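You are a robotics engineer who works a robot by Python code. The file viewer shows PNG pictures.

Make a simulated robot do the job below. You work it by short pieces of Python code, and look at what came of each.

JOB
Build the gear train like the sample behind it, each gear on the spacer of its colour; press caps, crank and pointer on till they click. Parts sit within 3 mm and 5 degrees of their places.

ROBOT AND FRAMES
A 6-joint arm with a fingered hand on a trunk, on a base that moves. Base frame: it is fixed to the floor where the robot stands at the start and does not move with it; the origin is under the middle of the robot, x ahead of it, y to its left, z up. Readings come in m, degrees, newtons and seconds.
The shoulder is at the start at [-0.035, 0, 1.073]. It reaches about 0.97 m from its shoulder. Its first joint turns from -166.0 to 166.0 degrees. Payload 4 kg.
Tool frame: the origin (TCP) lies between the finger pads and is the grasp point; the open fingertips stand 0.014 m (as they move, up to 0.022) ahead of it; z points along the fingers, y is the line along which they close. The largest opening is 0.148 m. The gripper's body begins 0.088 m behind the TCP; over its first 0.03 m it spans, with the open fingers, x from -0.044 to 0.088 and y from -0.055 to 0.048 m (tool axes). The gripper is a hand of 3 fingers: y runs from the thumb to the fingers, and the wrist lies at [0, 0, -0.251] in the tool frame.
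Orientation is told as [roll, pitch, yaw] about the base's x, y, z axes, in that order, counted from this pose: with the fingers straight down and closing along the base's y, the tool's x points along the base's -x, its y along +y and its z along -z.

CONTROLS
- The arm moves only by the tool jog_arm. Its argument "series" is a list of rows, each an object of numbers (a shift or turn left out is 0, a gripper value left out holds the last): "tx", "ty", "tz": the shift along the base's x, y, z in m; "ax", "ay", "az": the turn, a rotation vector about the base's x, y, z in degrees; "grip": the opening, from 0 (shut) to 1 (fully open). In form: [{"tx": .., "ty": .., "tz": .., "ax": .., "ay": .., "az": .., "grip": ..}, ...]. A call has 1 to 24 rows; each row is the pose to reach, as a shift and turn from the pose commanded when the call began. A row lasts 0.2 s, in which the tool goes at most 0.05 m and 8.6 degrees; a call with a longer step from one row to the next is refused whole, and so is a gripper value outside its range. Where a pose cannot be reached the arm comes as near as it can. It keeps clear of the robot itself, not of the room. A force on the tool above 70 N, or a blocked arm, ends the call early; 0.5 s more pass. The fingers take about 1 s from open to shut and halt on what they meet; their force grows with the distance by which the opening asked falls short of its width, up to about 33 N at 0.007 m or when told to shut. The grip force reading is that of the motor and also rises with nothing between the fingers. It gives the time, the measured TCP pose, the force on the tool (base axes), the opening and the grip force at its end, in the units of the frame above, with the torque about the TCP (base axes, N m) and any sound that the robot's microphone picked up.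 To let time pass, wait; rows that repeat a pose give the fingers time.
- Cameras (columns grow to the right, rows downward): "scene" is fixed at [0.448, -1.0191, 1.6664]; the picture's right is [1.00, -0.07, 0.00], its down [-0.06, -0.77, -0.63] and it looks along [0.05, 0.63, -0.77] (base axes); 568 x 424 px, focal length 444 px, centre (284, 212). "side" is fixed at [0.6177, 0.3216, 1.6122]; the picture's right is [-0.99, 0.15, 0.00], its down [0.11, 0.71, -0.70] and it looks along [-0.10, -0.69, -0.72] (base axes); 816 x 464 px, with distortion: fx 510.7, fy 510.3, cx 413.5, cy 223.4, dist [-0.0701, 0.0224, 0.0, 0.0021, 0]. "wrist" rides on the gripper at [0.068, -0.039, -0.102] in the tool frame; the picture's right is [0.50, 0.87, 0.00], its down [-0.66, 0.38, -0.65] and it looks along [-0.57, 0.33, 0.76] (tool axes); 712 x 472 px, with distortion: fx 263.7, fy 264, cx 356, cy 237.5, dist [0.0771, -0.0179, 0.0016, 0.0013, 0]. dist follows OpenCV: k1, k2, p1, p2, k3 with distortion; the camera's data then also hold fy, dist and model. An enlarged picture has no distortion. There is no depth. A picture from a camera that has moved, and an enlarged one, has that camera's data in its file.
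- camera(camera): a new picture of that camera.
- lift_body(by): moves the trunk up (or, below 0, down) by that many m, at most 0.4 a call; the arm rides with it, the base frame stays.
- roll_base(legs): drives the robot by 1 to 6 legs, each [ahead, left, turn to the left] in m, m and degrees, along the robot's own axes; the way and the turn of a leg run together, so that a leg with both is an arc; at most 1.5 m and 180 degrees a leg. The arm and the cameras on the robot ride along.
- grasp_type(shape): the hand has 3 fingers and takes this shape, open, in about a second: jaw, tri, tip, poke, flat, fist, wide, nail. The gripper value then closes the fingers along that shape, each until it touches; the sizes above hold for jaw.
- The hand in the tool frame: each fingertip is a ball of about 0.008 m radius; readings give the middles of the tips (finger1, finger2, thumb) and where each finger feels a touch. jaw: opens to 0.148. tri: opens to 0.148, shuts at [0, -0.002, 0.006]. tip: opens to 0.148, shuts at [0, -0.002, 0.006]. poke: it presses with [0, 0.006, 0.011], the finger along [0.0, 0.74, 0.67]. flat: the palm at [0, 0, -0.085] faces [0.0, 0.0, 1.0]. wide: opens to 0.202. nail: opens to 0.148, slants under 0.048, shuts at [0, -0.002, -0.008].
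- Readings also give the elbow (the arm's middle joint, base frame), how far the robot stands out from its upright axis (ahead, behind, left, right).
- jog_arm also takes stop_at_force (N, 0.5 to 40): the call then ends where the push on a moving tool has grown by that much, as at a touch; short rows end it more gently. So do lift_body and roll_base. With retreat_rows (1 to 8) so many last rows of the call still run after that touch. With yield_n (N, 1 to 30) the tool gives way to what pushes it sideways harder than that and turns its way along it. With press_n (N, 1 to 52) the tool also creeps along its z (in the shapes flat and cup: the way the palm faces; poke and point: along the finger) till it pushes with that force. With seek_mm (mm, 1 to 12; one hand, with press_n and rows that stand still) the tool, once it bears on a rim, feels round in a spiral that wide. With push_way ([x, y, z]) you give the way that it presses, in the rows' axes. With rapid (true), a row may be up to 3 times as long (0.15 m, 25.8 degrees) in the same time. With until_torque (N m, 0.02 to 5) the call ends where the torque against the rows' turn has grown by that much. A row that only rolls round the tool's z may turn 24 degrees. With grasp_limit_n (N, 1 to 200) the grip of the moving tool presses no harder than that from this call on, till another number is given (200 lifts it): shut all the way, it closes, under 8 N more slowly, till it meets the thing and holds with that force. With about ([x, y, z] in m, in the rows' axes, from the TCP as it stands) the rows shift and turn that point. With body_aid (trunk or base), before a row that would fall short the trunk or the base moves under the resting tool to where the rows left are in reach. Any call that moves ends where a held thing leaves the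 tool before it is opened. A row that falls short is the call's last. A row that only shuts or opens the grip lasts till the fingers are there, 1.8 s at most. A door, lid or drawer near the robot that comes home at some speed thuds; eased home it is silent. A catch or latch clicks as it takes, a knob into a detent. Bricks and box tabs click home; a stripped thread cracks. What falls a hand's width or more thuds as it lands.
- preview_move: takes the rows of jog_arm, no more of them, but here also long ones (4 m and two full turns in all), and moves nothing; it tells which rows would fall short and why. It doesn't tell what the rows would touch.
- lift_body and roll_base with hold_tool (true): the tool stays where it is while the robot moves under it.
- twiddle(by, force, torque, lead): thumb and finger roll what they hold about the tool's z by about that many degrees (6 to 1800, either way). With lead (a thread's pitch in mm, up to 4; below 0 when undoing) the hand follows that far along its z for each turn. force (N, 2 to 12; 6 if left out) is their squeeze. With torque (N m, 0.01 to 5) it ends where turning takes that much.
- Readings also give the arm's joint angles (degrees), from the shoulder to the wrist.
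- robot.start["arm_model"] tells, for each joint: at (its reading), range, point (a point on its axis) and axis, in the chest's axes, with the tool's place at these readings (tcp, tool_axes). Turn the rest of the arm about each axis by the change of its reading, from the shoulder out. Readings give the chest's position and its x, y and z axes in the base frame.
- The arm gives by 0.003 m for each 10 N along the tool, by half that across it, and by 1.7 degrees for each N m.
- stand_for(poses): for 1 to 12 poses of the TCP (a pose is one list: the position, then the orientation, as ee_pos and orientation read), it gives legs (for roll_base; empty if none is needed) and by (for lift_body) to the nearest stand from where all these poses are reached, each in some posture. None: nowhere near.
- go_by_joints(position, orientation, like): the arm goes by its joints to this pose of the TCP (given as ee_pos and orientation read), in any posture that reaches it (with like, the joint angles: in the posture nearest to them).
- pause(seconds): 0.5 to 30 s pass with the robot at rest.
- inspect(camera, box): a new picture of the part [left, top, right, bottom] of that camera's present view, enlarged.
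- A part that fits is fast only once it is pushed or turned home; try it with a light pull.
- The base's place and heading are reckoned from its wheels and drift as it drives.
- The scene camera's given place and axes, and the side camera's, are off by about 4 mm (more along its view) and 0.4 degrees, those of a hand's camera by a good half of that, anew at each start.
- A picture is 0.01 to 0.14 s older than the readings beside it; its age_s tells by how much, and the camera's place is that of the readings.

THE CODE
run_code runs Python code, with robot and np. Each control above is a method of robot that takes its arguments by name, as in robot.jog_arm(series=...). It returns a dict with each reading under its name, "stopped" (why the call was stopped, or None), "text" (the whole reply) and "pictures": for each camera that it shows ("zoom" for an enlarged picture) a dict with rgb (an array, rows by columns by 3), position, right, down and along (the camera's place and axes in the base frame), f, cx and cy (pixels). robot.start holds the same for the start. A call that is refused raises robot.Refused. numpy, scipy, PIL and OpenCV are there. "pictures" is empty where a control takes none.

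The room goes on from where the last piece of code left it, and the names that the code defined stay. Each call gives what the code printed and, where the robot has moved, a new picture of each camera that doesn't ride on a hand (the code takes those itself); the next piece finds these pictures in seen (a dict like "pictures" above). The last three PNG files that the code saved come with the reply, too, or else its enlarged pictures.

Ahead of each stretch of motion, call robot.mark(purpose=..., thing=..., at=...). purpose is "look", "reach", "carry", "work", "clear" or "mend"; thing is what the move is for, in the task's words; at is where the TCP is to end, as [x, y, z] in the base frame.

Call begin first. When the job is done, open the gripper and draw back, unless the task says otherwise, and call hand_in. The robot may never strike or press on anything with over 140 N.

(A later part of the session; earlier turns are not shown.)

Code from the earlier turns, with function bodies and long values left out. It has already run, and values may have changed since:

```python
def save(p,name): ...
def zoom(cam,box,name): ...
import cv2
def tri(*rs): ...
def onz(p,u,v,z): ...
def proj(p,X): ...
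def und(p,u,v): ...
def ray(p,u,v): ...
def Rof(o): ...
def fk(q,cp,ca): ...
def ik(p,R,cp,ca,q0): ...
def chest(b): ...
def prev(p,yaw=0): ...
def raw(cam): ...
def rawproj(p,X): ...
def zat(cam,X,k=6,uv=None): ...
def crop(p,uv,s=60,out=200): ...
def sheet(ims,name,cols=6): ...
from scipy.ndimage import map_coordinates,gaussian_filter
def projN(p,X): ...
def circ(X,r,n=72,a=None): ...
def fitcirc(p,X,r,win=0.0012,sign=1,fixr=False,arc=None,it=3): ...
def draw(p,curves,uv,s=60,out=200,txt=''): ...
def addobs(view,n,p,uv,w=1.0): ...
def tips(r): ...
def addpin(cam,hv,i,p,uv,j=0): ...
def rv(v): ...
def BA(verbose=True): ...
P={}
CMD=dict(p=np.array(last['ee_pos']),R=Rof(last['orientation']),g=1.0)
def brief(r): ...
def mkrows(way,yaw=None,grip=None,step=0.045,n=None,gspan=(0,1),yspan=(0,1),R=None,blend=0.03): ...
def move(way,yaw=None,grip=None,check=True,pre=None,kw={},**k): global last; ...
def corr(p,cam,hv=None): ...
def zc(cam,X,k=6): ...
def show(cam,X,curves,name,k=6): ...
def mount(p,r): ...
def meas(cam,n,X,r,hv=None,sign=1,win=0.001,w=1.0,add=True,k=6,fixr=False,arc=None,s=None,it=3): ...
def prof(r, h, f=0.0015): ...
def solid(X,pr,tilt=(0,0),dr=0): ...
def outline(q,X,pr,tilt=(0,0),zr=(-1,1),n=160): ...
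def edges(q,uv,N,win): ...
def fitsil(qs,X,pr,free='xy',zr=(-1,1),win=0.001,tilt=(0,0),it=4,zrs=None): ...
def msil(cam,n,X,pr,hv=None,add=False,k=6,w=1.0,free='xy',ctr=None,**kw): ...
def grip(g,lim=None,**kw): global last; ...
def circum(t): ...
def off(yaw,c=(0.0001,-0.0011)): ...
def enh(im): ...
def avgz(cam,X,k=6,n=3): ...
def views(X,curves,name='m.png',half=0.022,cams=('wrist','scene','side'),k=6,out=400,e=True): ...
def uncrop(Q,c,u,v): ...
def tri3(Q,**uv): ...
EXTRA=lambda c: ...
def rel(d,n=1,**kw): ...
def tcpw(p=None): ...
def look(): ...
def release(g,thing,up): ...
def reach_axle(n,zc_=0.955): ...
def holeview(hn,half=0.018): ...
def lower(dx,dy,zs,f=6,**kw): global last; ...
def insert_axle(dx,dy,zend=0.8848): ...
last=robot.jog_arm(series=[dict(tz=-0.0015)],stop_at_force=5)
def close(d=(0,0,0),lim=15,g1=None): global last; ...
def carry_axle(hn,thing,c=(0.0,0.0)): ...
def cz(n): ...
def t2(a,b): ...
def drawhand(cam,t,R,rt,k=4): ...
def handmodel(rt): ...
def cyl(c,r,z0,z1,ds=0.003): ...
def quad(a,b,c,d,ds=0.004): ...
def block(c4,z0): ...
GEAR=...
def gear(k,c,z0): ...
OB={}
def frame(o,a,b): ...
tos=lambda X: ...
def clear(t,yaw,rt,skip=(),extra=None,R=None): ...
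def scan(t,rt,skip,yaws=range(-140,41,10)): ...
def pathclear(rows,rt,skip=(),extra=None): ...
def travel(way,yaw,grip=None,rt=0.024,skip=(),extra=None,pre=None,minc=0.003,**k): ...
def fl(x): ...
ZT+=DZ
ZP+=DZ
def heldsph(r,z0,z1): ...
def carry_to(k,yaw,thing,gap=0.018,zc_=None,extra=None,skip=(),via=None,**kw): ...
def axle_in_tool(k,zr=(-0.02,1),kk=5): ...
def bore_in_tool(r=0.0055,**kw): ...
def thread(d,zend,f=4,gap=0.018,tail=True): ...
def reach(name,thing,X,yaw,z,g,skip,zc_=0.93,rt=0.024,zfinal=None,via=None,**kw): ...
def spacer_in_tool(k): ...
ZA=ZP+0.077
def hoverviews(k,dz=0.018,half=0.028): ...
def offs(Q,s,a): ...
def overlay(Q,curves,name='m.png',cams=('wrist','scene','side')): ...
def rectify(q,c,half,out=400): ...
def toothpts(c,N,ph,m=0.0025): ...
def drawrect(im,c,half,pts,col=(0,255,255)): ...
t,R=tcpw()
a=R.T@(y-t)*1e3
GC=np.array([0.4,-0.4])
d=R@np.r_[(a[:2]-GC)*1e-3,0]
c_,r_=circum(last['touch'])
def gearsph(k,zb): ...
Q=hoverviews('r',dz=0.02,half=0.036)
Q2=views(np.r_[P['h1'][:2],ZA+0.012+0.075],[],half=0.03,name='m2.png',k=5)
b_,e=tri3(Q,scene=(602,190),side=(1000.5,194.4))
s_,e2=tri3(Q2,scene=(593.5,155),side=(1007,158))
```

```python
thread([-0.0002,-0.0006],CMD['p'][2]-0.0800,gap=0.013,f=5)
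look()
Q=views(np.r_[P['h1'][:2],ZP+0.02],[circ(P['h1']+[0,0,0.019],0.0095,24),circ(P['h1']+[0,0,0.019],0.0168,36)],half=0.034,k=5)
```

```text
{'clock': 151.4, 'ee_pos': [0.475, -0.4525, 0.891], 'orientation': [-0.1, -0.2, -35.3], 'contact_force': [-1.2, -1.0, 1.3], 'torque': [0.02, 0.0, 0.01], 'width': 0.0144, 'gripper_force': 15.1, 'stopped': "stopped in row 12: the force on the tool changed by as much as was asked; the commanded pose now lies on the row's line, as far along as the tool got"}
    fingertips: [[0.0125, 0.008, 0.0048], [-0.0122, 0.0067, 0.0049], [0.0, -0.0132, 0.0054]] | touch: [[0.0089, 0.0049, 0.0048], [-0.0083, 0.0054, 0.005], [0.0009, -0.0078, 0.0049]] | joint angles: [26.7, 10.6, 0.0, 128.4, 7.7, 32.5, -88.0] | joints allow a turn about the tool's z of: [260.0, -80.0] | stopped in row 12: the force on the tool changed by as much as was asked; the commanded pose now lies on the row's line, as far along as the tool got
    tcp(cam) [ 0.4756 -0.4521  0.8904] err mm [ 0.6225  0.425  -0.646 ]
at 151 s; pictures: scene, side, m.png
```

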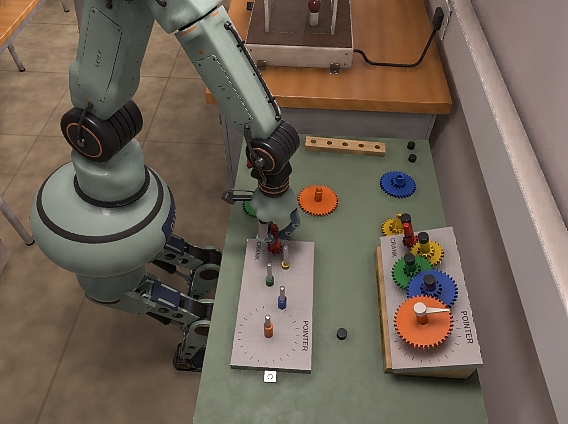

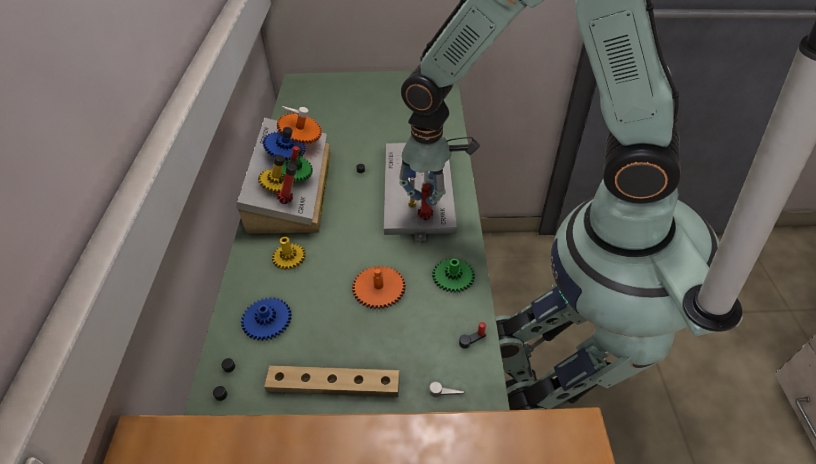

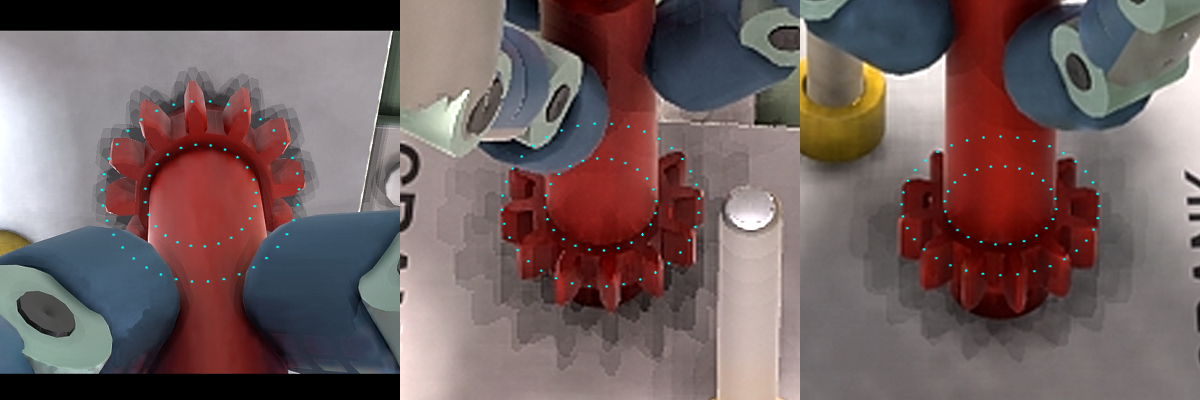

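```python
OB['g_r']=gear('r',P['h1'],ZP+0.01)
CMD['p']=np.array([0.4751,-0.4528,0.8903])
release(0.2,"red gear",0.05)
reach('g_y',"yellow gear",P['g_y'],-62,ZT+0.048,0.2,['ax_r','g_r','g_y','plate'],zc_=0.945,via=[[0.66,-0.39,0.945]])
def hub_in_tool(k):
    y=meas('wrist','g_'+k,P['g_'+k],0.0055,add=False,win=0.002,it=4,k=5);t,R=tcpw();a=R.T@(y-t)*1e3;print('in tool',a)
    return a,R@np.r_[(a[:2]-GC)*1e-3,0]
IMS=[];a,d=hub_in_tool('y');sheet(IMS,'m2.png')
Q=views(P['g_y']+[0,0,-0.02],[circ(P['g_y'],0.009,24)],half=0.05,e=False,k=3)
```

```text
{'clock': 152.4, 'ee_pos': [0.475, -0.4525, 0.8905], 'orientation': [-0.1, -0.2, -35.2], 'contact_force': [-0.6, 0.0, 0.0], 'torque': [0.03, 0.03, 0.01], 'width': 0.0316, 'gripper_force': 0.0, 'stopped': None}
    mean force: [0.17, -0.25, 0.85] | fingertips: [[0.0201, 0.0112, 0.0059], [-0.0203, 0.0116, 0.0052], [0.0, -0.0225, 0.005]] | joint angles: [26.7, 10.7, 0.0, 128.4, 7.7, 32.4, -88.0] | joints allow a turn about the tool's z of: [260.0, -80.0]
    path clearance 24.4 ('sample', 14) rows 14
{'clock': 155.8, 'ee_pos': [0.7719, -0.3997, 0.8498], 'orientation': [-0.3, -0.1, -61.8], 'contact_force': [-0.7, 0.4, 0.4], 'torque': [0.01, -0.01, -0.01], 'width': 0.0315, 'gripper_force': 0.0, 'stopped': None}
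    fingertips: [[0.0201, 0.0112, 0.0059], [-0.0203, 0.0116, 0.0052], [0.0, -0.0225, 0.005]] | joint angles: [9.9, 46.6, 0.0, 65.8, 1.7, 58.2, -39.2] | joints allow a turn about the tool's z of: [210.0, -130.0]
    cmd [ 0.7732 -0.4001  0.8483] err mm [-1.2609  0.4303  1.5   ]
    tcp(cam) [ 0.7722 -0.3999  0.8494] err mm [-0.9589  0.1827  1.051 ]
wrist g_y [ 0.7733 -0.4007  0.8546] d mm [ 0.6621 -0.7417] dia 11.0 res 0.088
in tool [-1.1905  0.5805 -5.2436]
at 156 s; pictures: scene, side, m2.png, m.png
```

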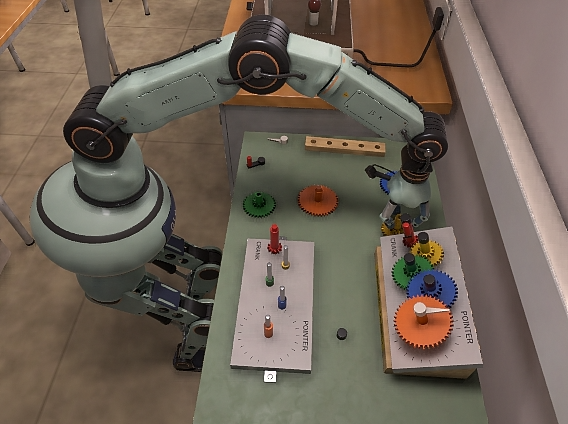

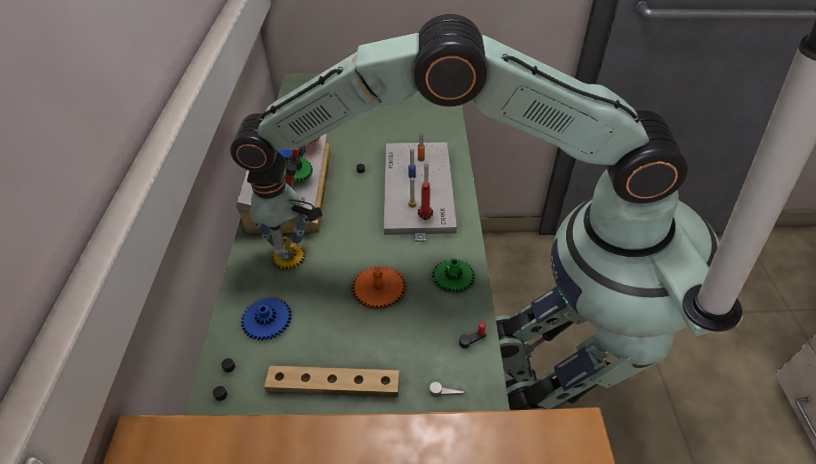

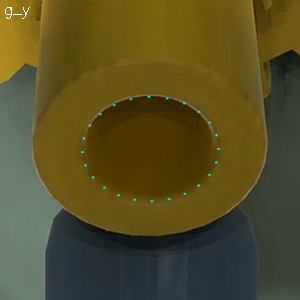

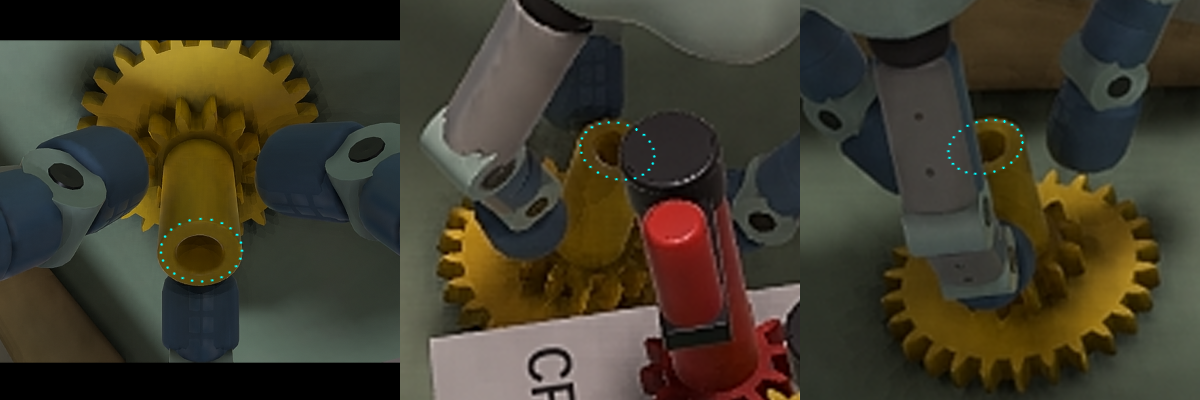

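```python
close(d*0.8,lim=15);c_,r_=circum(last['touch']);print(c_,r_)
look()
NT=dict(r=(12,None),y=(26,12),g=(32,12),b=(36,14),o=(40,None))
def polar(q,c,rs,th,tilt=(0,0)):
    im=gaussian_filter(q['rgb'].astype(float),(0.6,0.6,0))
    M=np.concatenate([circ([0,0,0],r,a=th) for r in rs])@rv([tilt[0],tilt[1],0]).T
    uv=projN(q,c+M);H,W=im.shape[:2]
    v=np.stack([map_coordinates(im[...,j],[uv[:,1],uv[:,0]],order=1,mode='nearest') for j in range(3)],-1)
    ok=(uv[:,0]>1)&(uv[:,0]<W-2)&(uv[:,1]>1)&(uv[:,1]<H-2)
    return v.reshape(len(rs),len(th),3),ok.reshape(len(rs),len(th)).all(0)
HUE=dict(r=(0,10),y=(45,10),g=(130,22),b=(225,18),o=(22,10))
def ishue(rgb,k):
    h=cv2.cvtColor((rgb[None]/255).astype(np.float32),cv2.COLOR_RGB2HSV)[0]
    return (np.abs((h[:,0]-HUE[k][0]+180)%360-180)<HUE[k][1])&(h[:,1]>0.42)
def phase1(q,c,N,k,arc=None):
    th=np.linspace(0,2*np.pi,N*24,endpoint=False);rp=N*0.00125
    v,ok=polar(q,c,[rp-0.0043,rp-0.0018,rp-0.0012,rp-0.0006],th)
    face=v[0];ok&=ishue(face,k)
    if arc is not None: ok&=((np.degrees(th)-arc[0])%360)<((arc[1]-arc[0])%360)
    dist=np.linalg.norm(v[1:]-face,axis=2)/(np.linalg.norm(face,axis=1)+5)
    sim=np.exp(-(dist/0.22)**2).mean(0)
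    zs=[]
    for i in range(N):
        s=slice(i*24,(i+1)*24)
        if ok[s].all(): zs.append(((sim[s]-sim[s].mean())*np.exp(1j*N*th[s])).mean())
    if not zs: return None,0,0,0
    z=np.sum(zs);return np.degrees(np.angle(z))/N,len(zs),abs(z)/np.sum(np.abs(zs)),z
def phases(c,N,k,cams=('wrist','scene','side'),name='m.png',kz=None,arcs={}):
    ims=[];half=N*0.00125+0.008;Zs=[]
    for cam in cams:
        p,q=avgz(cam,c,k=kz or (6 if cam!='wrist' else 3))
        ph,n,coh,z=phase1(q,c,N,k,arcs.get(cam));print('   ',cam,k,N,'phase',None if ph is None else round(ph,2),'teeth',n,'coh',round(coh,2),'|z|',round(abs(z),2))
        im=enh(rectify(q,c,half)).copy()
        if ph is not None: drawrect(im,c,half,toothpts(c,N,ph)[0::3]*1.0+0);Zs.append(z)
        ims.append(im)
    sheet(ims,name,len(ims));return np.degrees(np.angle(np.sum(Zs)))/N
phr=phases(np.r_[P['h1'][:2],ZP+0.019],12,'r',cams=('scene','side'),name='m2.png')
t,R=tcpw()
phy=phases(np.r_[P['g_y'][:2],ZT+0.009],26,'y');print(phr,phy)
```

```text
{'clock': 157.4, 'ee_pos': [0.7739, -0.4016, 0.8493], 'orientation': [-0.3, -0.1, -61.8], 'contact_force': [0.2, -0.5, 0.5], 'torque': [0.01, 0.01, -0.02], 'width': 0.0159, 'gripper_force': 14.9, 'stopped': None}
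    fingertips: [[0.0117, 0.0063, 0.0046], [-0.0128, 0.0069, 0.0058], [0.0, -0.014, 0.0049]] | touch: [[0.007, 0.0049, 0.005], [-0.0083, 0.005, 0.005], [-0.0015, -0.0093, 0.0053]] | joint angles: [9.8, 46.9, 0.0, 65.1, 1.7, 58.5, -39.1] | joints allow a turn about the tool's z of: [210.0, -130.0]
[-0.0007 -0.0001] 0.009191499581779823
    tcp(cam) [ 0.7741 -0.4004  0.8497] err mm [-0.3241  0.4941  1.3737]
    scene r 12 phase 0.93 teeth 12 coh 0.85 |z| 1.67
    side r 12 phase 3.48 teeth 12 coh 0.06 |z| 0.1
    wrist y 26 phase -6.68 teeth 14 coh 0.71 |z| 1.83
    scene y 26 phase -1.23 teeth 7 coh 0.32 |z| 0.34
    side y 26 phase 6.31 teeth 20 coh 0.45 |z| 1.53
1.0594482983476812 6.892242315724649
at 157 s; pictures: scene, side, m2.png, m.png
```

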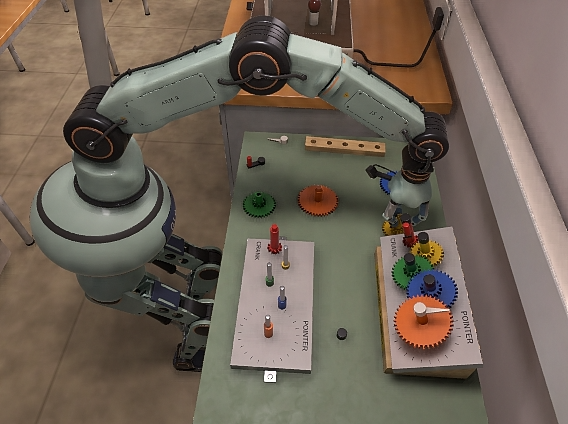

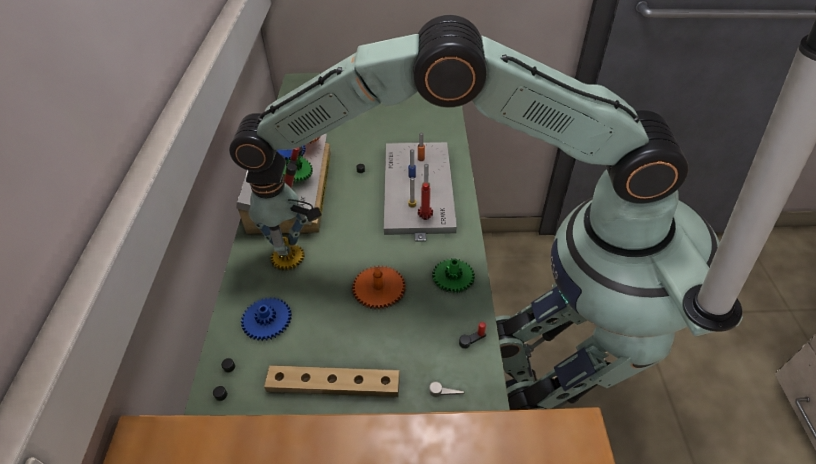

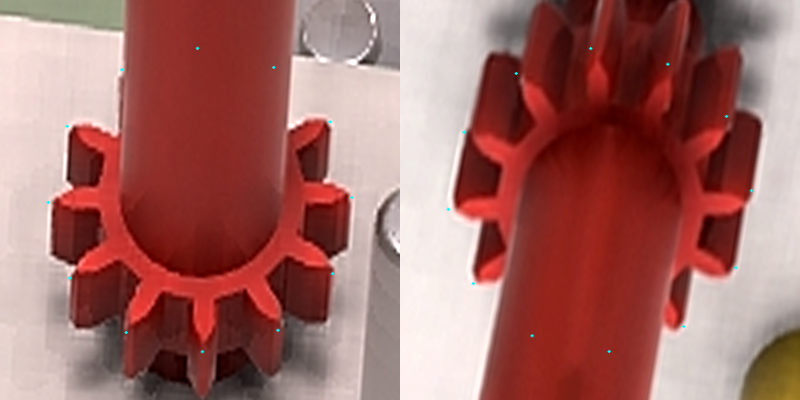

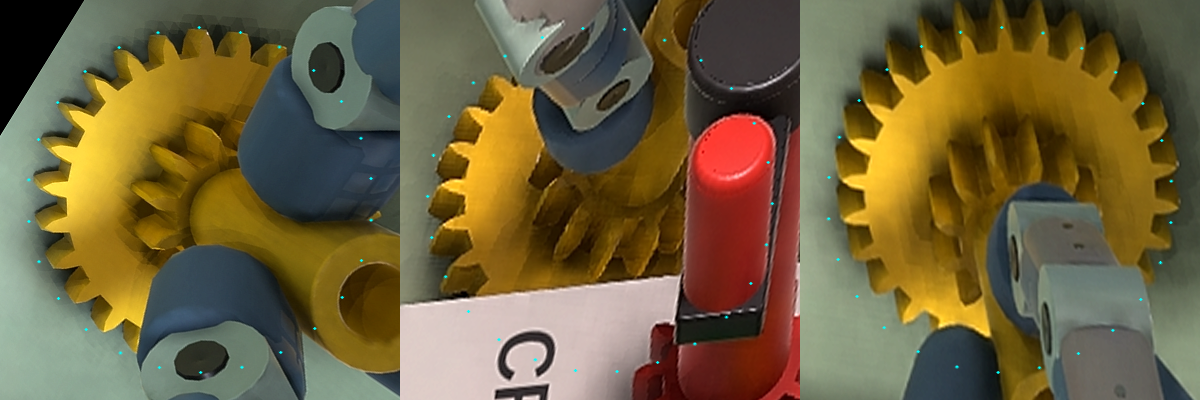

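```python
from scipy.optimize import minimize
def tmodel(N):
    rp=N*0.00125
    face=[(-0.0041,0),(-0.0041,0.002),(-0.0041,-0.002)] if N>20 else [(-0.0037,0),(-0.0036,0.0015),(-0.0036,-0.0015)]
    ins=[(-0.002,0.0006),(-0.002,-0.0006),(-0.001,0.0007),(-0.001,-0.0007),(0,0.0005),(0,-0.0005),(0.0008,0)]
    outs=[(-0.0022,0.0021),(-0.0022,-0.0021),(-0.001,0.002),(-0.001,-0.002),(0.0003,0.0017),(0.0003,-0.0017),(-0.0023,np.pi*(rp-0.0023)/N),(0.0022,0)]
    A=np.array(face+ins+outs);r=rp+A[:,0];a=A[:,1]/r
    ang=a[None]+2*np.pi*np.arange(N)[:,None]/N
    return np.stack([r*np.cos(ang),r*np.sin(ang),0*ang],-1)
def tscore(im,q,c,ph,M,k,tilt=(0,0)):
    W=c+M.reshape(-1,3)@(rv([tilt[0],tilt[1],0])@rv([0,0,np.radians(ph)])).T
    uv=projN(q,W).astype(np.float32)
    v=cv2.remap(im,uv[None,:,0],uv[None,:,1],cv2.INTER_LINEAR)[0].reshape(M.shape[0],M.shape[1],3)
    face=v[:,:3].mean(1);ok=ishue(face,k)
    d=np.linalg.norm(v-face[:,None],axis=2)/(np.linalg.norm(face,axis=1)[:,None]+5);s=1-np.exp(-(d/0.25)**2)
    sc=s[:,10:].mean(1)-s[:,3:10].mean(1)-0.7*s[:,:3].mean(1)
    return (np.clip(sc,-0.05,1)*ok).sum()
def fitteeth(q,c,N,k,rng=0.003,tilt=(0,0)):
    im=gaussian_filter(q['rgb'].astype(np.float32),(0.7,0.7,0));M=tmodel(N);best=[]
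    g=np.arange(-rng,rng+1e-6,0.001)
    for dx in g:
        for dy in g:
            for ph in np.arange(0,1,0.125)*360/N: best.append((tscore(im,q,c+[dx,dy,0],ph,M,k,tilt),dx,dy,ph))
    best.sort(reverse=True);out=[]
    for b in best[:3]:
        x0=np.array([b[1]*1e3,b[2]*1e3,b[3]*N/45])
        s=minimize(lambda x:-tscore(im,q,c+[x[0]*1e-3,x[1]*1e-3,0],x[2]*45/N,M,k,tilt),x0,method='Nelder-Mead',options=dict(initial_simplex=x0+np.r_[np.zeros((1,3)),np.eye(3)*0.4],xatol=0.01,fatol=0.002))
        out.append((s.fun,*s.x))
    f,x,y,ph=min(out);return c+[x*1e-3,y*1e-3,0],(ph*45/N)%(360/N),-f
def gearfit(c,N,k,cams=('wrist','scene','side'),name='m.png',rng=0.003,tilt=(0,0)):
    ims=[];half=N*0.00125+0.008;out={}
    for cam in cams:
        p,q=avgz(cam,c,k=6 if cam!='wrist' else (3 if N<30 else 2.4))
        Y,ph,sc=fitteeth(q,np.array(c),N,k,rng,tilt);out[cam]=(Y,ph,sc,q)
        print('   ',cam,k,N,'centre',Y,'phase',round(ph,2),'score',round(sc,1))
        im=enh(rectify(q,Y,half)).copy();tp=Y+tmodel(N)[:,9]@(rv([tilt[0],tilt[1],0])@rv([0,0,np.radians(ph)])).T
        tp=np.array([onz(q,*proj(q,x),Y[2]) for x in tp]);ims.append(drawrect(im,Y,half,tp))
    if 'scene' in out and 'side' in out:
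        out['X'],e=tri(*[ray(out[c_][3],*proj(out[c_][3],out[c_][0])) for c_ in('scene','side')]);print('    3D',out['X'],'resid mm',round(e[0]*1e3,2))
    if name: sheet(ims,name,len(ims))
    out['ims']=ims
    return out
fr=gearfit(np.r_[P['h1'][:2],ZP+0.018],12,'r',cams=('scene','side'),name='m2.png',rng=0.001)
fy=gearfit(np.r_[P['g_y'][:2],ZT+0.009],26,'y',cams=('wrist','side'))
```

```text
scene r 12 centre [ 0.4758 -0.4507  0.8383] phase 0.43 score 6.4
    side r 12 centre [ 0.4753 -0.4531  0.8383] phase 1.25 score 2.5
    3D [ 0.4757 -0.4517  0.8398] resid mm 0.05
    wrist y 26 centre [ 0.7746 -0.4     0.8093] phase 8.83 score 10.1
    side y 26 centre [ 0.7746 -0.3987  0.8093] phase 9.13 score 15.2
at 157 s; pictures: m2.png, m.png
```

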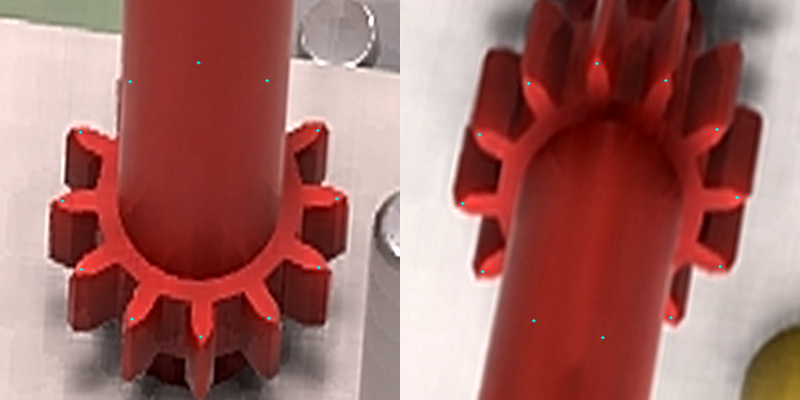

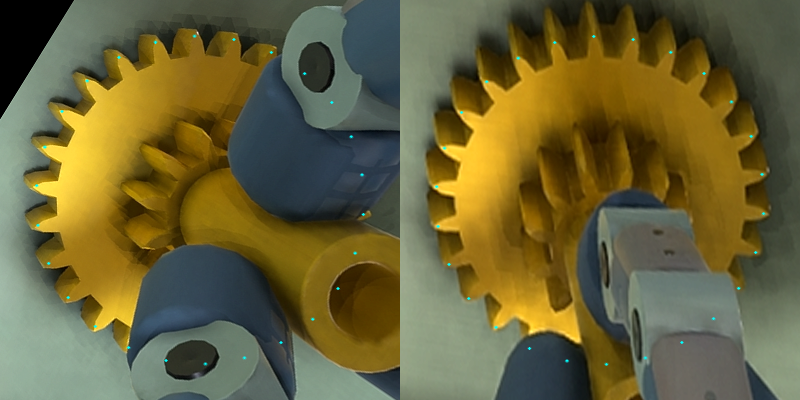

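```python
def needphase(A,pha,Na,B,Nb):
    al=np.degrees(np.arctan2(*(np.array(B)-A)[[1,0]]));ua=((pha-al)*Na/360)%1
    return (al+180+(0.5-ua)*360/Nb)%(360/Nb)
def wrap(x,p): return (x+p/2)%p-p/2
def meshyaw(need,now,N,yaw_now,yaw_want): return yaw_want+wrap(yaw_now+need-now-yaw_want,360/N)
need=needphase(P['h1'],0.6,12,P['h2'],26);yw=meshyaw(need,9.0,26,-62,-97);print(need,yw)
print(clear(np.r_[P['h2'][:2],ZP+0.058],yw,0.023,['ax_y','sp_y','g_y']))
del OB['g_y']
HELD=dict(c=np.array([-0.0004,0.0008]),top=-0.0055,h=0.054,zend=ZP+0.058)
carry_to('y',yw,"yellow gear onto the second axle",gap=0.024,extra=gearsph('y',0.0485),yspan=(0.35,0.95),via=[[0.66,-0.41,0.982]])
t,R=tcpw();c0=np.r_[P['h2'][:2],ZA+0.024+0.009]
fy=gearfit(c0,26,'y')
Q2=views(c0+[0,0,0.04],[],half=0.03,name='m2.png',k=5)
```

```text
11.766602074732717 -100.77185946372883
(np.float64(0.018865059973526416), 'g_r')
    path clearance 11.9 ('g_r', 14) rows 13
{'clock': 160.8, 'ee_pos': [0.4965, -0.4936, 0.9702], 'orientation': [-0.1, 0.1, -100.9], 'contact_force': [1.2, -0.5, 0.3], 'torque': [-0.01, 0.02, 0.01], 'width': 0.0168, 'gripper_force': 10.5, 'stopped': None}
    fingertips: [[0.0112, 0.0074, 0.0047], [-0.0144, 0.0076, 0.0042], [0.0, -0.0131, 0.0051]] | touch: [[0.0062, 0.007, 0.0049], [-0.0084, 0.0058, 0.0051], [-0.0023, -0.0079, 0.0056]] | joint angles: [31.8, 6.7, 0.0, 117.3, 7.0, 48.1, -25.6] | joints allow a turn about the tool's z of: [190.0, -140.0]
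    cmd [ 0.4967 -0.4938  0.9698] err mm [-0.1962  0.1787  0.4   ]
    tcp(cam) [ 0.4971 -0.4952  0.9692] err mm [ 0.4167 -1.415  -0.6275]
    wrist y 26 centre [ 0.4974 -0.4955  0.9303] phase 9.75 score 6.8
    scene y 26 centre [ 0.4971 -0.495   0.9303] phase 9.73 score 8.3
    side y 26 centre [ 0.4975 -0.4938  0.9303] phase 11.06 score 7.0
    3D [ 0.4972 -0.4946  0.9297] resid mm 0.13
at 161 s; pictures: scene, side, m.png, m2.png
```

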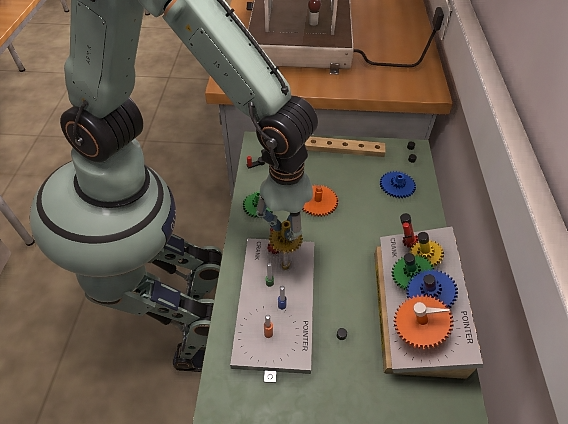

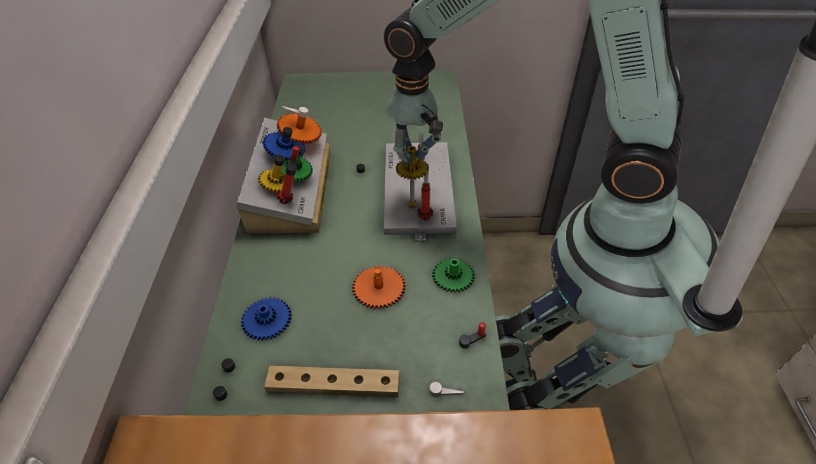

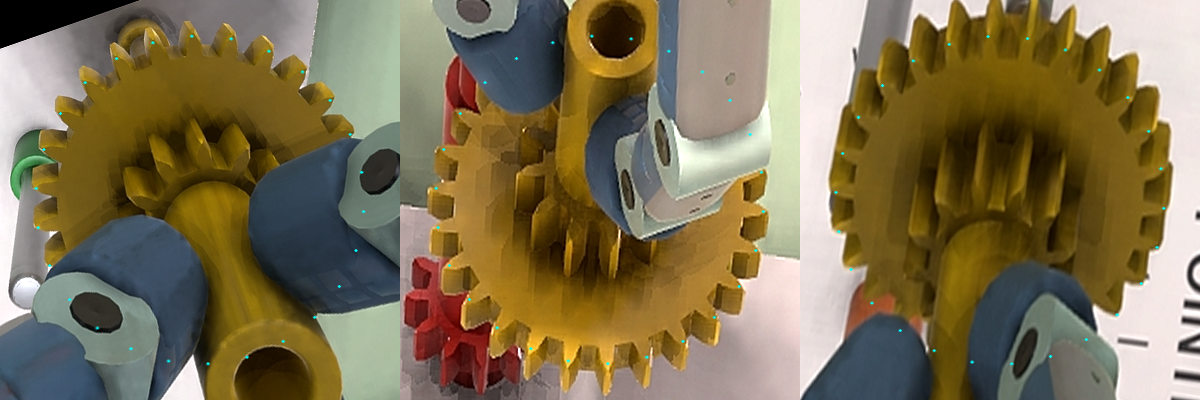

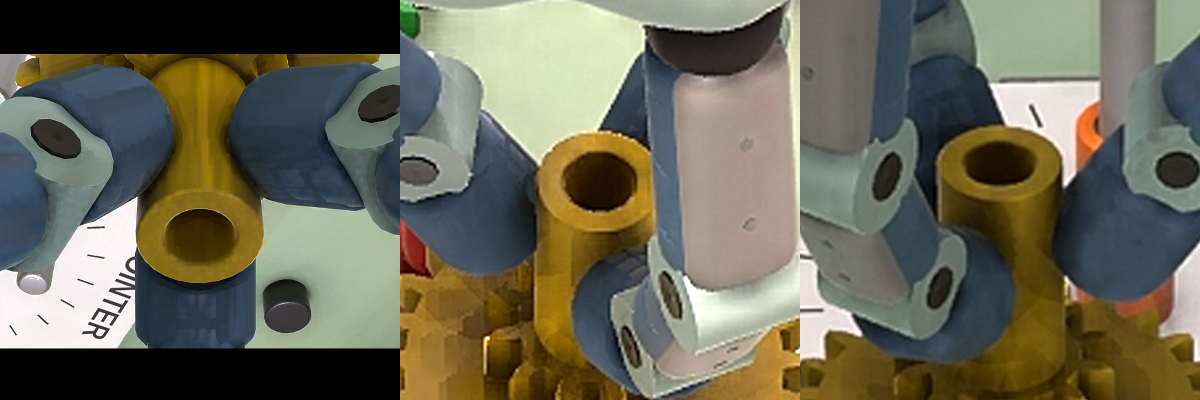

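```python
s_,e=tri3(Q2,scene=(600,182),side=(1000,163));b_=fy['X'];print(s_,e,'tilt',np.degrees((s_-b_)[:2]/(s_-b_)[2]))
def threadg(d,dang,D,gap,f=4,mesh=0.009):
    global last
    zs=[0.006,max(gap-0.006,0.010),gap-0.001,gap+0.002,gap+0.006]
    zs+=list(np.linspace(gap+0.006,D-mesh-0.003,max(2,int((D-mesh-gap-0.009)/0.012)+2))[1:])+[D-mesh,D-mesh+0.003,D-0.003,D]
    rows=[dict(tx=float(d[0]),ty=float(d[1]),tz=-float(z),az=float(dang)*min(1,(i+1)/2)) for i,z in enumerate(zs)]
    z0=CMD['p'][2]
    last=robot.jog_arm(series=rows,stop_at_force=f);brief(last)
    CMD['R']=rv([0,0,np.radians(dang)])@CMD['R']
    CMD['p']=CMD['p']+[d[0],d[1],-D]
    if last['stopped']: CMD['p'][2]=last['ee_pos'][2]-0.0005
    print('    went down',round((z0-last['ee_pos'][2])*1e3,1),'of',round(D*1e3,1))
d=P['h2']-b_
threadg(d,1.8,s_[2]-(ZP+0.0645),s_[2]-0.054-ZA)
look()
Q=views(np.r_[(P['h2'][:2]*0.6+P['h1'][:2]*0.4),ZP+0.02],[circ(P['h2']+[0,0,0.0645],0.0095,24)],half=0.05,k=4)
```

```text
[ 0.4972 -0.4955  0.9763] [np.float64(2.2013053434719158e-05), np.float64(2.2013053434588965e-05)] tilt [-0.0508 -1.1391]
{'clock': 165.4, 'ee_pos': [0.4961, -0.494, 0.8782], 'orientation': [-0.2, 0.1, -99.3], 'contact_force': [-0.7, 0.3, 2.0], 'torque': [-0.01, -0.01, 0.02], 'width': 0.0161, 'gripper_force': 10.8, 'stopped': None}
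    fingertips: [[0.0117, 0.0063, 0.0049], [-0.0133, 0.0085, 0.0053], [0.0003, -0.0144, 0.0045]] | touch: [[0.0057, 0.0072, 0.0051], [-0.0093, 0.0061, 0.0046], [-0.002, -0.0077, 0.0054]] | joint angles: [30.5, 16.5, 0.0, 121.5, 8.8, 34.1, -28.5] | joints allow a turn about the tool's z of: [200.0, -140.0]
    went down 91.6 of 91.5
    tcp(cam) [ 0.4962 -0.4938  0.8788] err mm [-0.6359 -0.2779  0.5436]
at 165 s; pictures: scene, side, m.png
```

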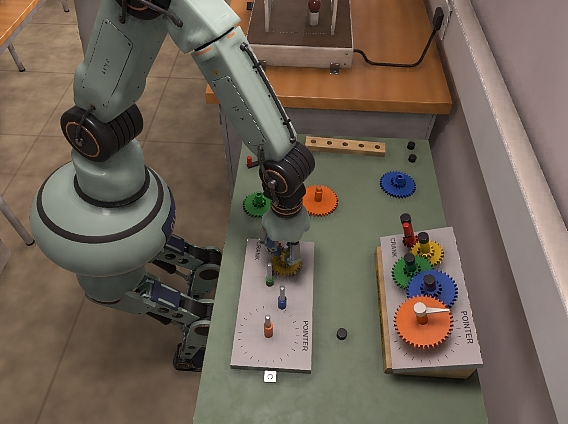

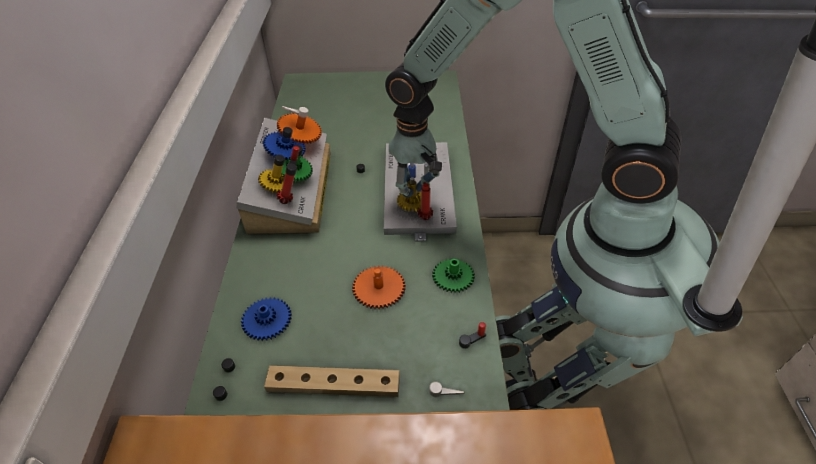

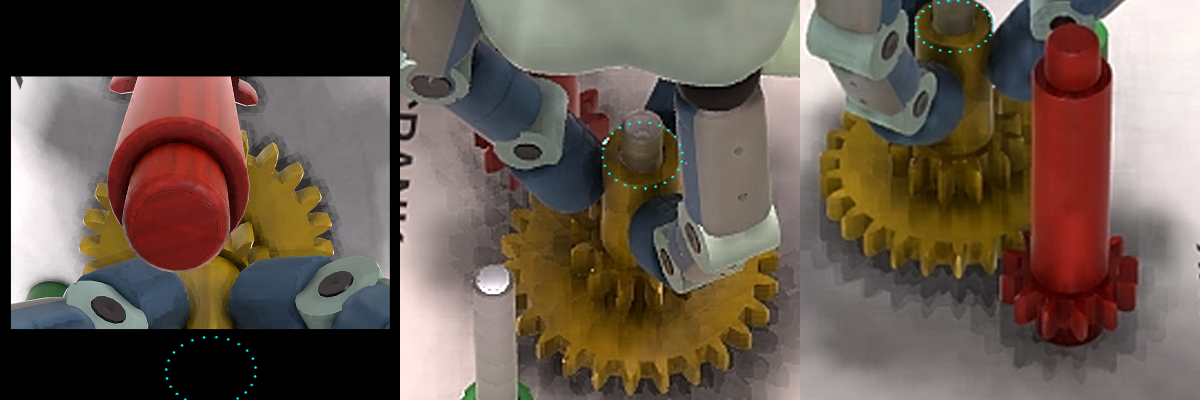

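```python
OB['g_y']=gear('y',P['h2'],ZP+0.01)
release(0.2,"yellow gear",0.06)
reach('g_g',"green gear",P['g_g'],-65,ZT+0.039,0.2,['ax_y','g_y','g_g','plate'],zc_=0.95)
IMS=[];a,d=hub_in_tool('g')
assert np.linalg.norm(d)<0.004
close(d*0.8,lim=15);c_,r_=circum(last['touch']);print(c_,r_)
look()
fp=gearfit(np.r_[P['h2'][:2],ZP+0.0285],12,'y',cams=('scene','side'),name='m2.png',rng=0.001)
fg=gearfit(np.r_[P['g_g'][:2],ZT+0.009],32,'g')
```

```text
{'clock': 166.4, 'ee_pos': [0.496, -0.494, 0.8781], 'orientation': [-0.3, 0.1, -99.3], 'contact_force': [0.6, 0.2, -0.9], 'torque': [0.04, 0.02, 0.02], 'width': 0.0311, 'gripper_force': 0.1, 'stopped': None}
    mean force: [0.12, -0.01, 0.43] | fingertips: [[0.0189, 0.0114, 0.0062], [-0.0195, 0.0107, 0.0059], [-0.0002, -0.0221, 0.0048]] | joint angles: [30.5, 16.5, 0.0, 121.5, 8.8, 34.1, -28.5] | joints allow a turn about the tool's z of: [200.0, -140.0]
    path clearance 19.2 ('g_r', 0) rows 12
{'clock': 169.4, 'ee_pos': [0.4467, -0.298, 0.8391], 'orientation': [0.1, 0.0, -64.8], 'contact_force': [0.1, 0.2, 0.0], 'torque': [0.02, 0.06, -0.01], 'width': 0.0311, 'gripper_force': 0.1, 'stopped': None}
    fingertips: [[0.0189, 0.0114, 0.0062], [-0.02, 0.0101, 0.0058], [-0.0005, -0.0231, 0.0055]] | joint angles: [1.5, 11.4, 0.0, 141.5, 1.2, 17.4, -28.1] | joints allow a turn about the tool's z of: [200.0, -140.0]
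    cmd [ 0.446  -0.2974  0.8393] err mm [ 0.7489 -0.5586 -0.2   ]
    tcp(cam) [ 0.448  -0.2976  0.8387] err mm [ 2.0408 -0.1824 -0.5708]
wrist g_g [ 0.4464 -0.2976  0.8449] d mm [ 0.9457 -0.3947] dia 10.74 res 0.092
in tool [ 0.6706 -1.4759 -6.157 ]
{'clock': 170.7, 'ee_pos': [0.4457, -0.2972, 0.8399], 'orientation': [0.1, 0.0, -64.8], 'contact_force': [0.0, 0.5, -0.3], 'torque': [-0.02, 0.03, 0.03], 'width': 0.016, 'gripper_force': 10.7, 'stopped': None}
    fingertips: [[0.0116, 0.0057, 0.0054], [-0.0136, 0.0081, 0.006], [-0.0007, -0.0167, 0.0051]] | touch: [[0.0072, 0.006, 0.0042], [-0.007, 0.0049, 0.0059], [-0.002, -0.01, 0.0054]] | joint angles: [1.5, 11.3, 0.0, 141.7, 1.2, 17.2, -28.1] | joints allow a turn about the tool's z of: [200.0, -140.0]
[ 0.0006 -0.0008] 0.009515744822576267
    tcp(cam) [ 0.447  -0.2962  0.8399] err mm [1.8971 1.3702 0.6269]
    scene y 12 centre [ 0.4973 -0.4937  0.8488] phase 9.08 score 6.2
    side y 12 centre [ 0.4972 -0.4956  0.8488] phase 12.25 score 2.2
    3D [ 0.4973 -0.4944  0.85  ] resid mm 0.06
    wrist g 32 centre [ 0.4459 -0.2963  0.8093] phase 5.74 score 14.3
    scene g 32 centre [ 0.4447 -0.2983  0.8093] phase 4.94 score 16.9
    side g 32 centre [ 0.4452 -0.2961  0.8093] phase 4.99 score 18.5
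    3D [ 0.4448 -0.2972  0.808 ] resid mm 0.1
at 171 s; pictures: scene, side, m2.png, m.png
```

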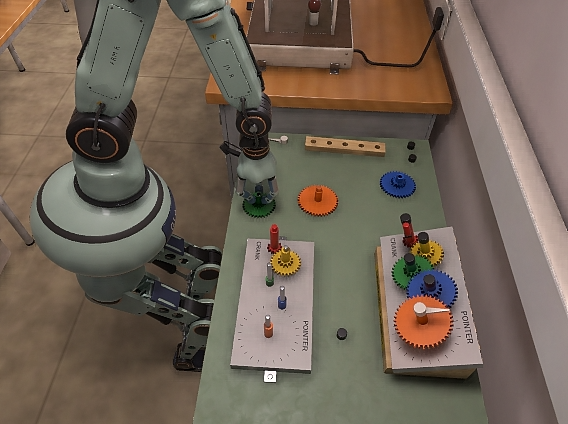

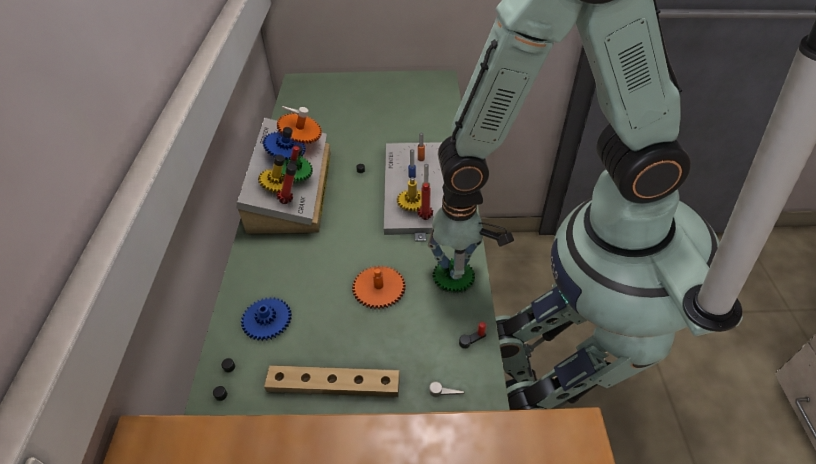

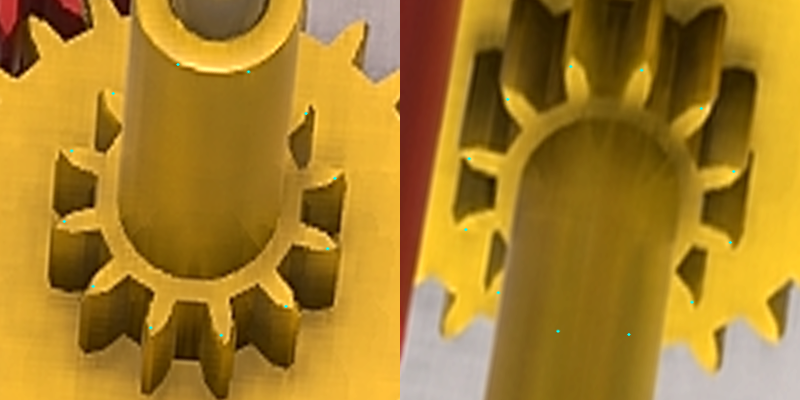

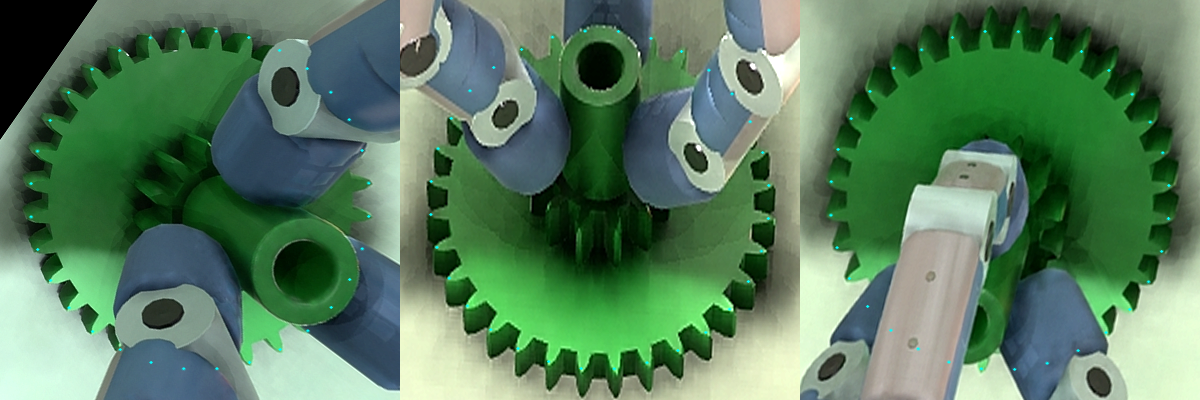

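```python
need=needphase(P['h2'],10.5,12,P['h3'],32);yw=meshyaw(need,5.1,32,-65,-42);print(need,yw)
print(clear(np.r_[P['h3'][:2],ZP+0.059],yw,0.023,['ax_g','sp_g','g_g']))
del OB['g_g']
HELD=dict(c=np.array([0.0005,-0.0006]),top=-0.005,h=0.044,zend=ZP+0.059)
carry_to('g',yw,"green gear onto the middle axle",gap=0.014,zc_=0.968,extra=gearsph('g',0.0395),yspan=(0.25,0.9))
c0=np.r_[P['h3'][:2],ZA+0.014+0.008]
fg=gearfit(c0,32,'g')
Q2=views(c0+[0,0,0.03],[],half=0.03,name='m2.png',k=5)
```

```text
10.501722118305203 -37.0982778816948
(np.float64(0.02593727247215729), 'g_y')
    path clearance 12.5 ('ax_g', 13) rows 12
{'clock': 174.0, 'ee_pos': [0.46, -0.5349, 0.9513], 'orientation': [0.1, -0.1, -37.0], 'contact_force': [0.1, -0.2, -0.9], 'torque': [-0.02, 0.01, 0.01], 'width': 0.0167, 'gripper_force': 10.7, 'stopped': None}
    fingertips: [[0.0115, 0.0064, 0.0049], [-0.0136, 0.0081, 0.006], [0.0002, -0.0137, 0.0048]] | touch: [[0.0067, 0.0051, 0.0049], [-0.0091, 0.0054, 0.0057], [-0.0027, -0.0087, 0.005]] | joint angles: [39.6, 8.3, 0.0, 120.0, 8.9, 44.5, -98.9] | joints allow a turn about the tool's z of: [270.0, -70.0]
    cmd [ 0.4606 -0.5348  0.9503] err mm [-0.6489 -0.069   1.    ]
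    tcp(cam) [ 0.461  -0.5347  0.9501] err mm [ 0.3447  0.1739 -0.2385]
    wrist g 32 centre [ 0.4607 -0.5355  0.9193] phase 11.15 score 8.8
    scene g 32 centre [ 0.4608 -0.5361  0.9193] phase 10.48 score 7.4
    side g 32 centre [ 0.4607 -0.5358  0.9193] phase 2.75 score 8.0
    3D [ 0.4607 -0.536   0.9192] resid mm 0.03
at 174 s; pictures: scene, side, m.png, m2.png
```

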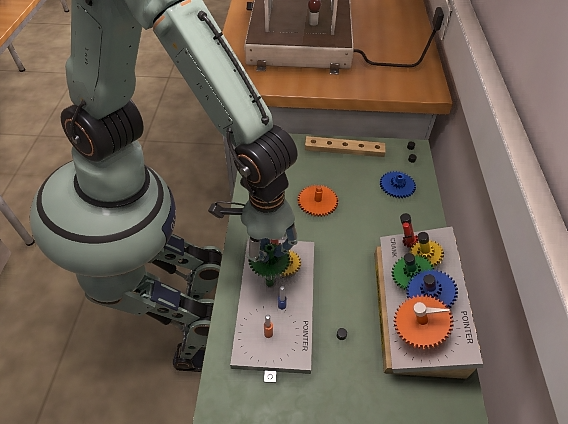

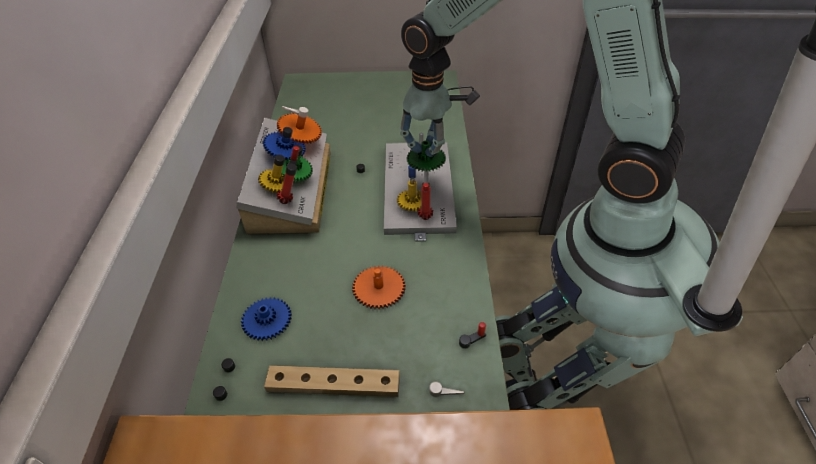

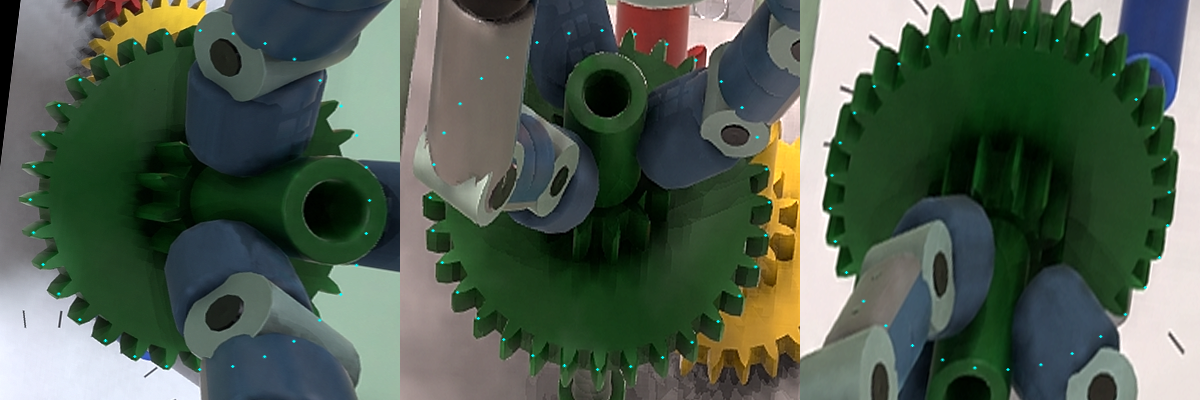

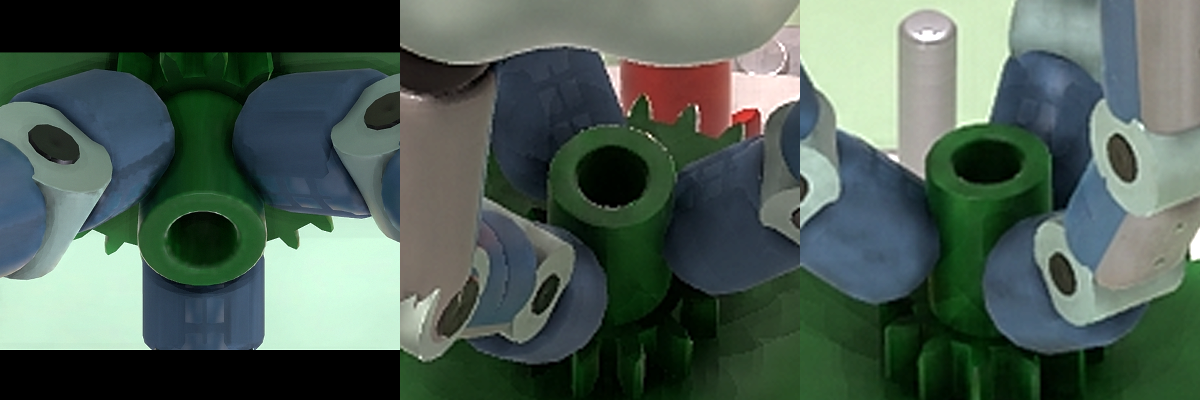

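```python
s_,e=tri3(Q2,scene=(612,176),side=(987,161));b_=fg['X'];print(s_,e,'tilt',np.degrees((s_-b_)[:2]/(s_-b_)[2]),'h',(s_-b_)[2])
print('disc centre from scene at top-36mm',onz(fg['scene'][3],*proj(fg['scene'][3],fg['scene'][0]),s_[2]-0.0365))
t,R=tcpw();qw=fg['wrist'][3];w_top=onz(Q2['wrist'][1],*uncrop(Q2,'wrist',202,238),s_[2]);w_b=onz(qw,*proj(qw,fg['wrist'][0]),s_[2]-0.0365);print('wrist',w_top,w_b,(w_top-w_b)*1e3)
```

```text
[ 0.4618 -0.5356  0.9564] [np.float64(4.140316913072911e-05), np.float64(4.1403169130611836e-05)] tilt [1.6442 0.5401] h 0.03716515269803489
disc centre from scene at top-36mm [ 0.4607 -0.5364  0.9199]
wrist [ 0.4614 -0.535   0.9564] [ 0.4604 -0.5355  0.9199] [ 1.0399  0.5407 36.5   ]
at 174 s; pictures: none, as the robot has not moved
```

```python
threadg([-0.0010,0.0010],-0.2,s_[2]-(ZP+0.0645),s_[2]-0.044-ZA)
look()
Q=views(np.r_[(P['h3'][:2]*0.6+P['h2'][:2]*0.4),ZP+0.04],[circ(P['h3']+[0,0,0.0645],0.0095,24)],half=0.06,k=3)
```

```text
{'clock': 177.7, 'ee_pos': [0.4598, -0.5344, 0.8878], 'orientation': [0.0, -0.1, -37.5], 'contact_force': [-0.7, 0.5, 1.6], 'torque': [0.03, 0.0, 0.02], 'width': 0.0166, 'gripper_force': 12.9, 'stopped': "stopped in row 12: the force on the tool changed by as much as was asked; the commanded pose now lies on the row's line, as far along as the tool got"}
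    fingertips: [[0.0115, 0.0064, 0.0049], [-0.0134, 0.0073, 0.0039], [0.0002, -0.0137, 0.0048]] | touch: [[0.0056, 0.0055, 0.0053], [-0.0082, 0.0048, 0.0047], [-0.0024, -0.0092, 0.0047]] | joint angles: [38.6, 15.1, 0.0, 123.1, 10.7, 34.6, -99.8] | joints allow a turn about the tool's z of: [270.0, -70.0] | stopped in row 12: the force on the tool changed by as much as was asked; the commanded pose now lies on the row's line, as far along as the tool got
    went down 62.5 of 71.6
    tcp(cam) [ 0.4595 -0.535   0.8881] err mm [-0.1277 -1.1218  0.8457]
at 178 s; pictures: scene, side, m.png
```

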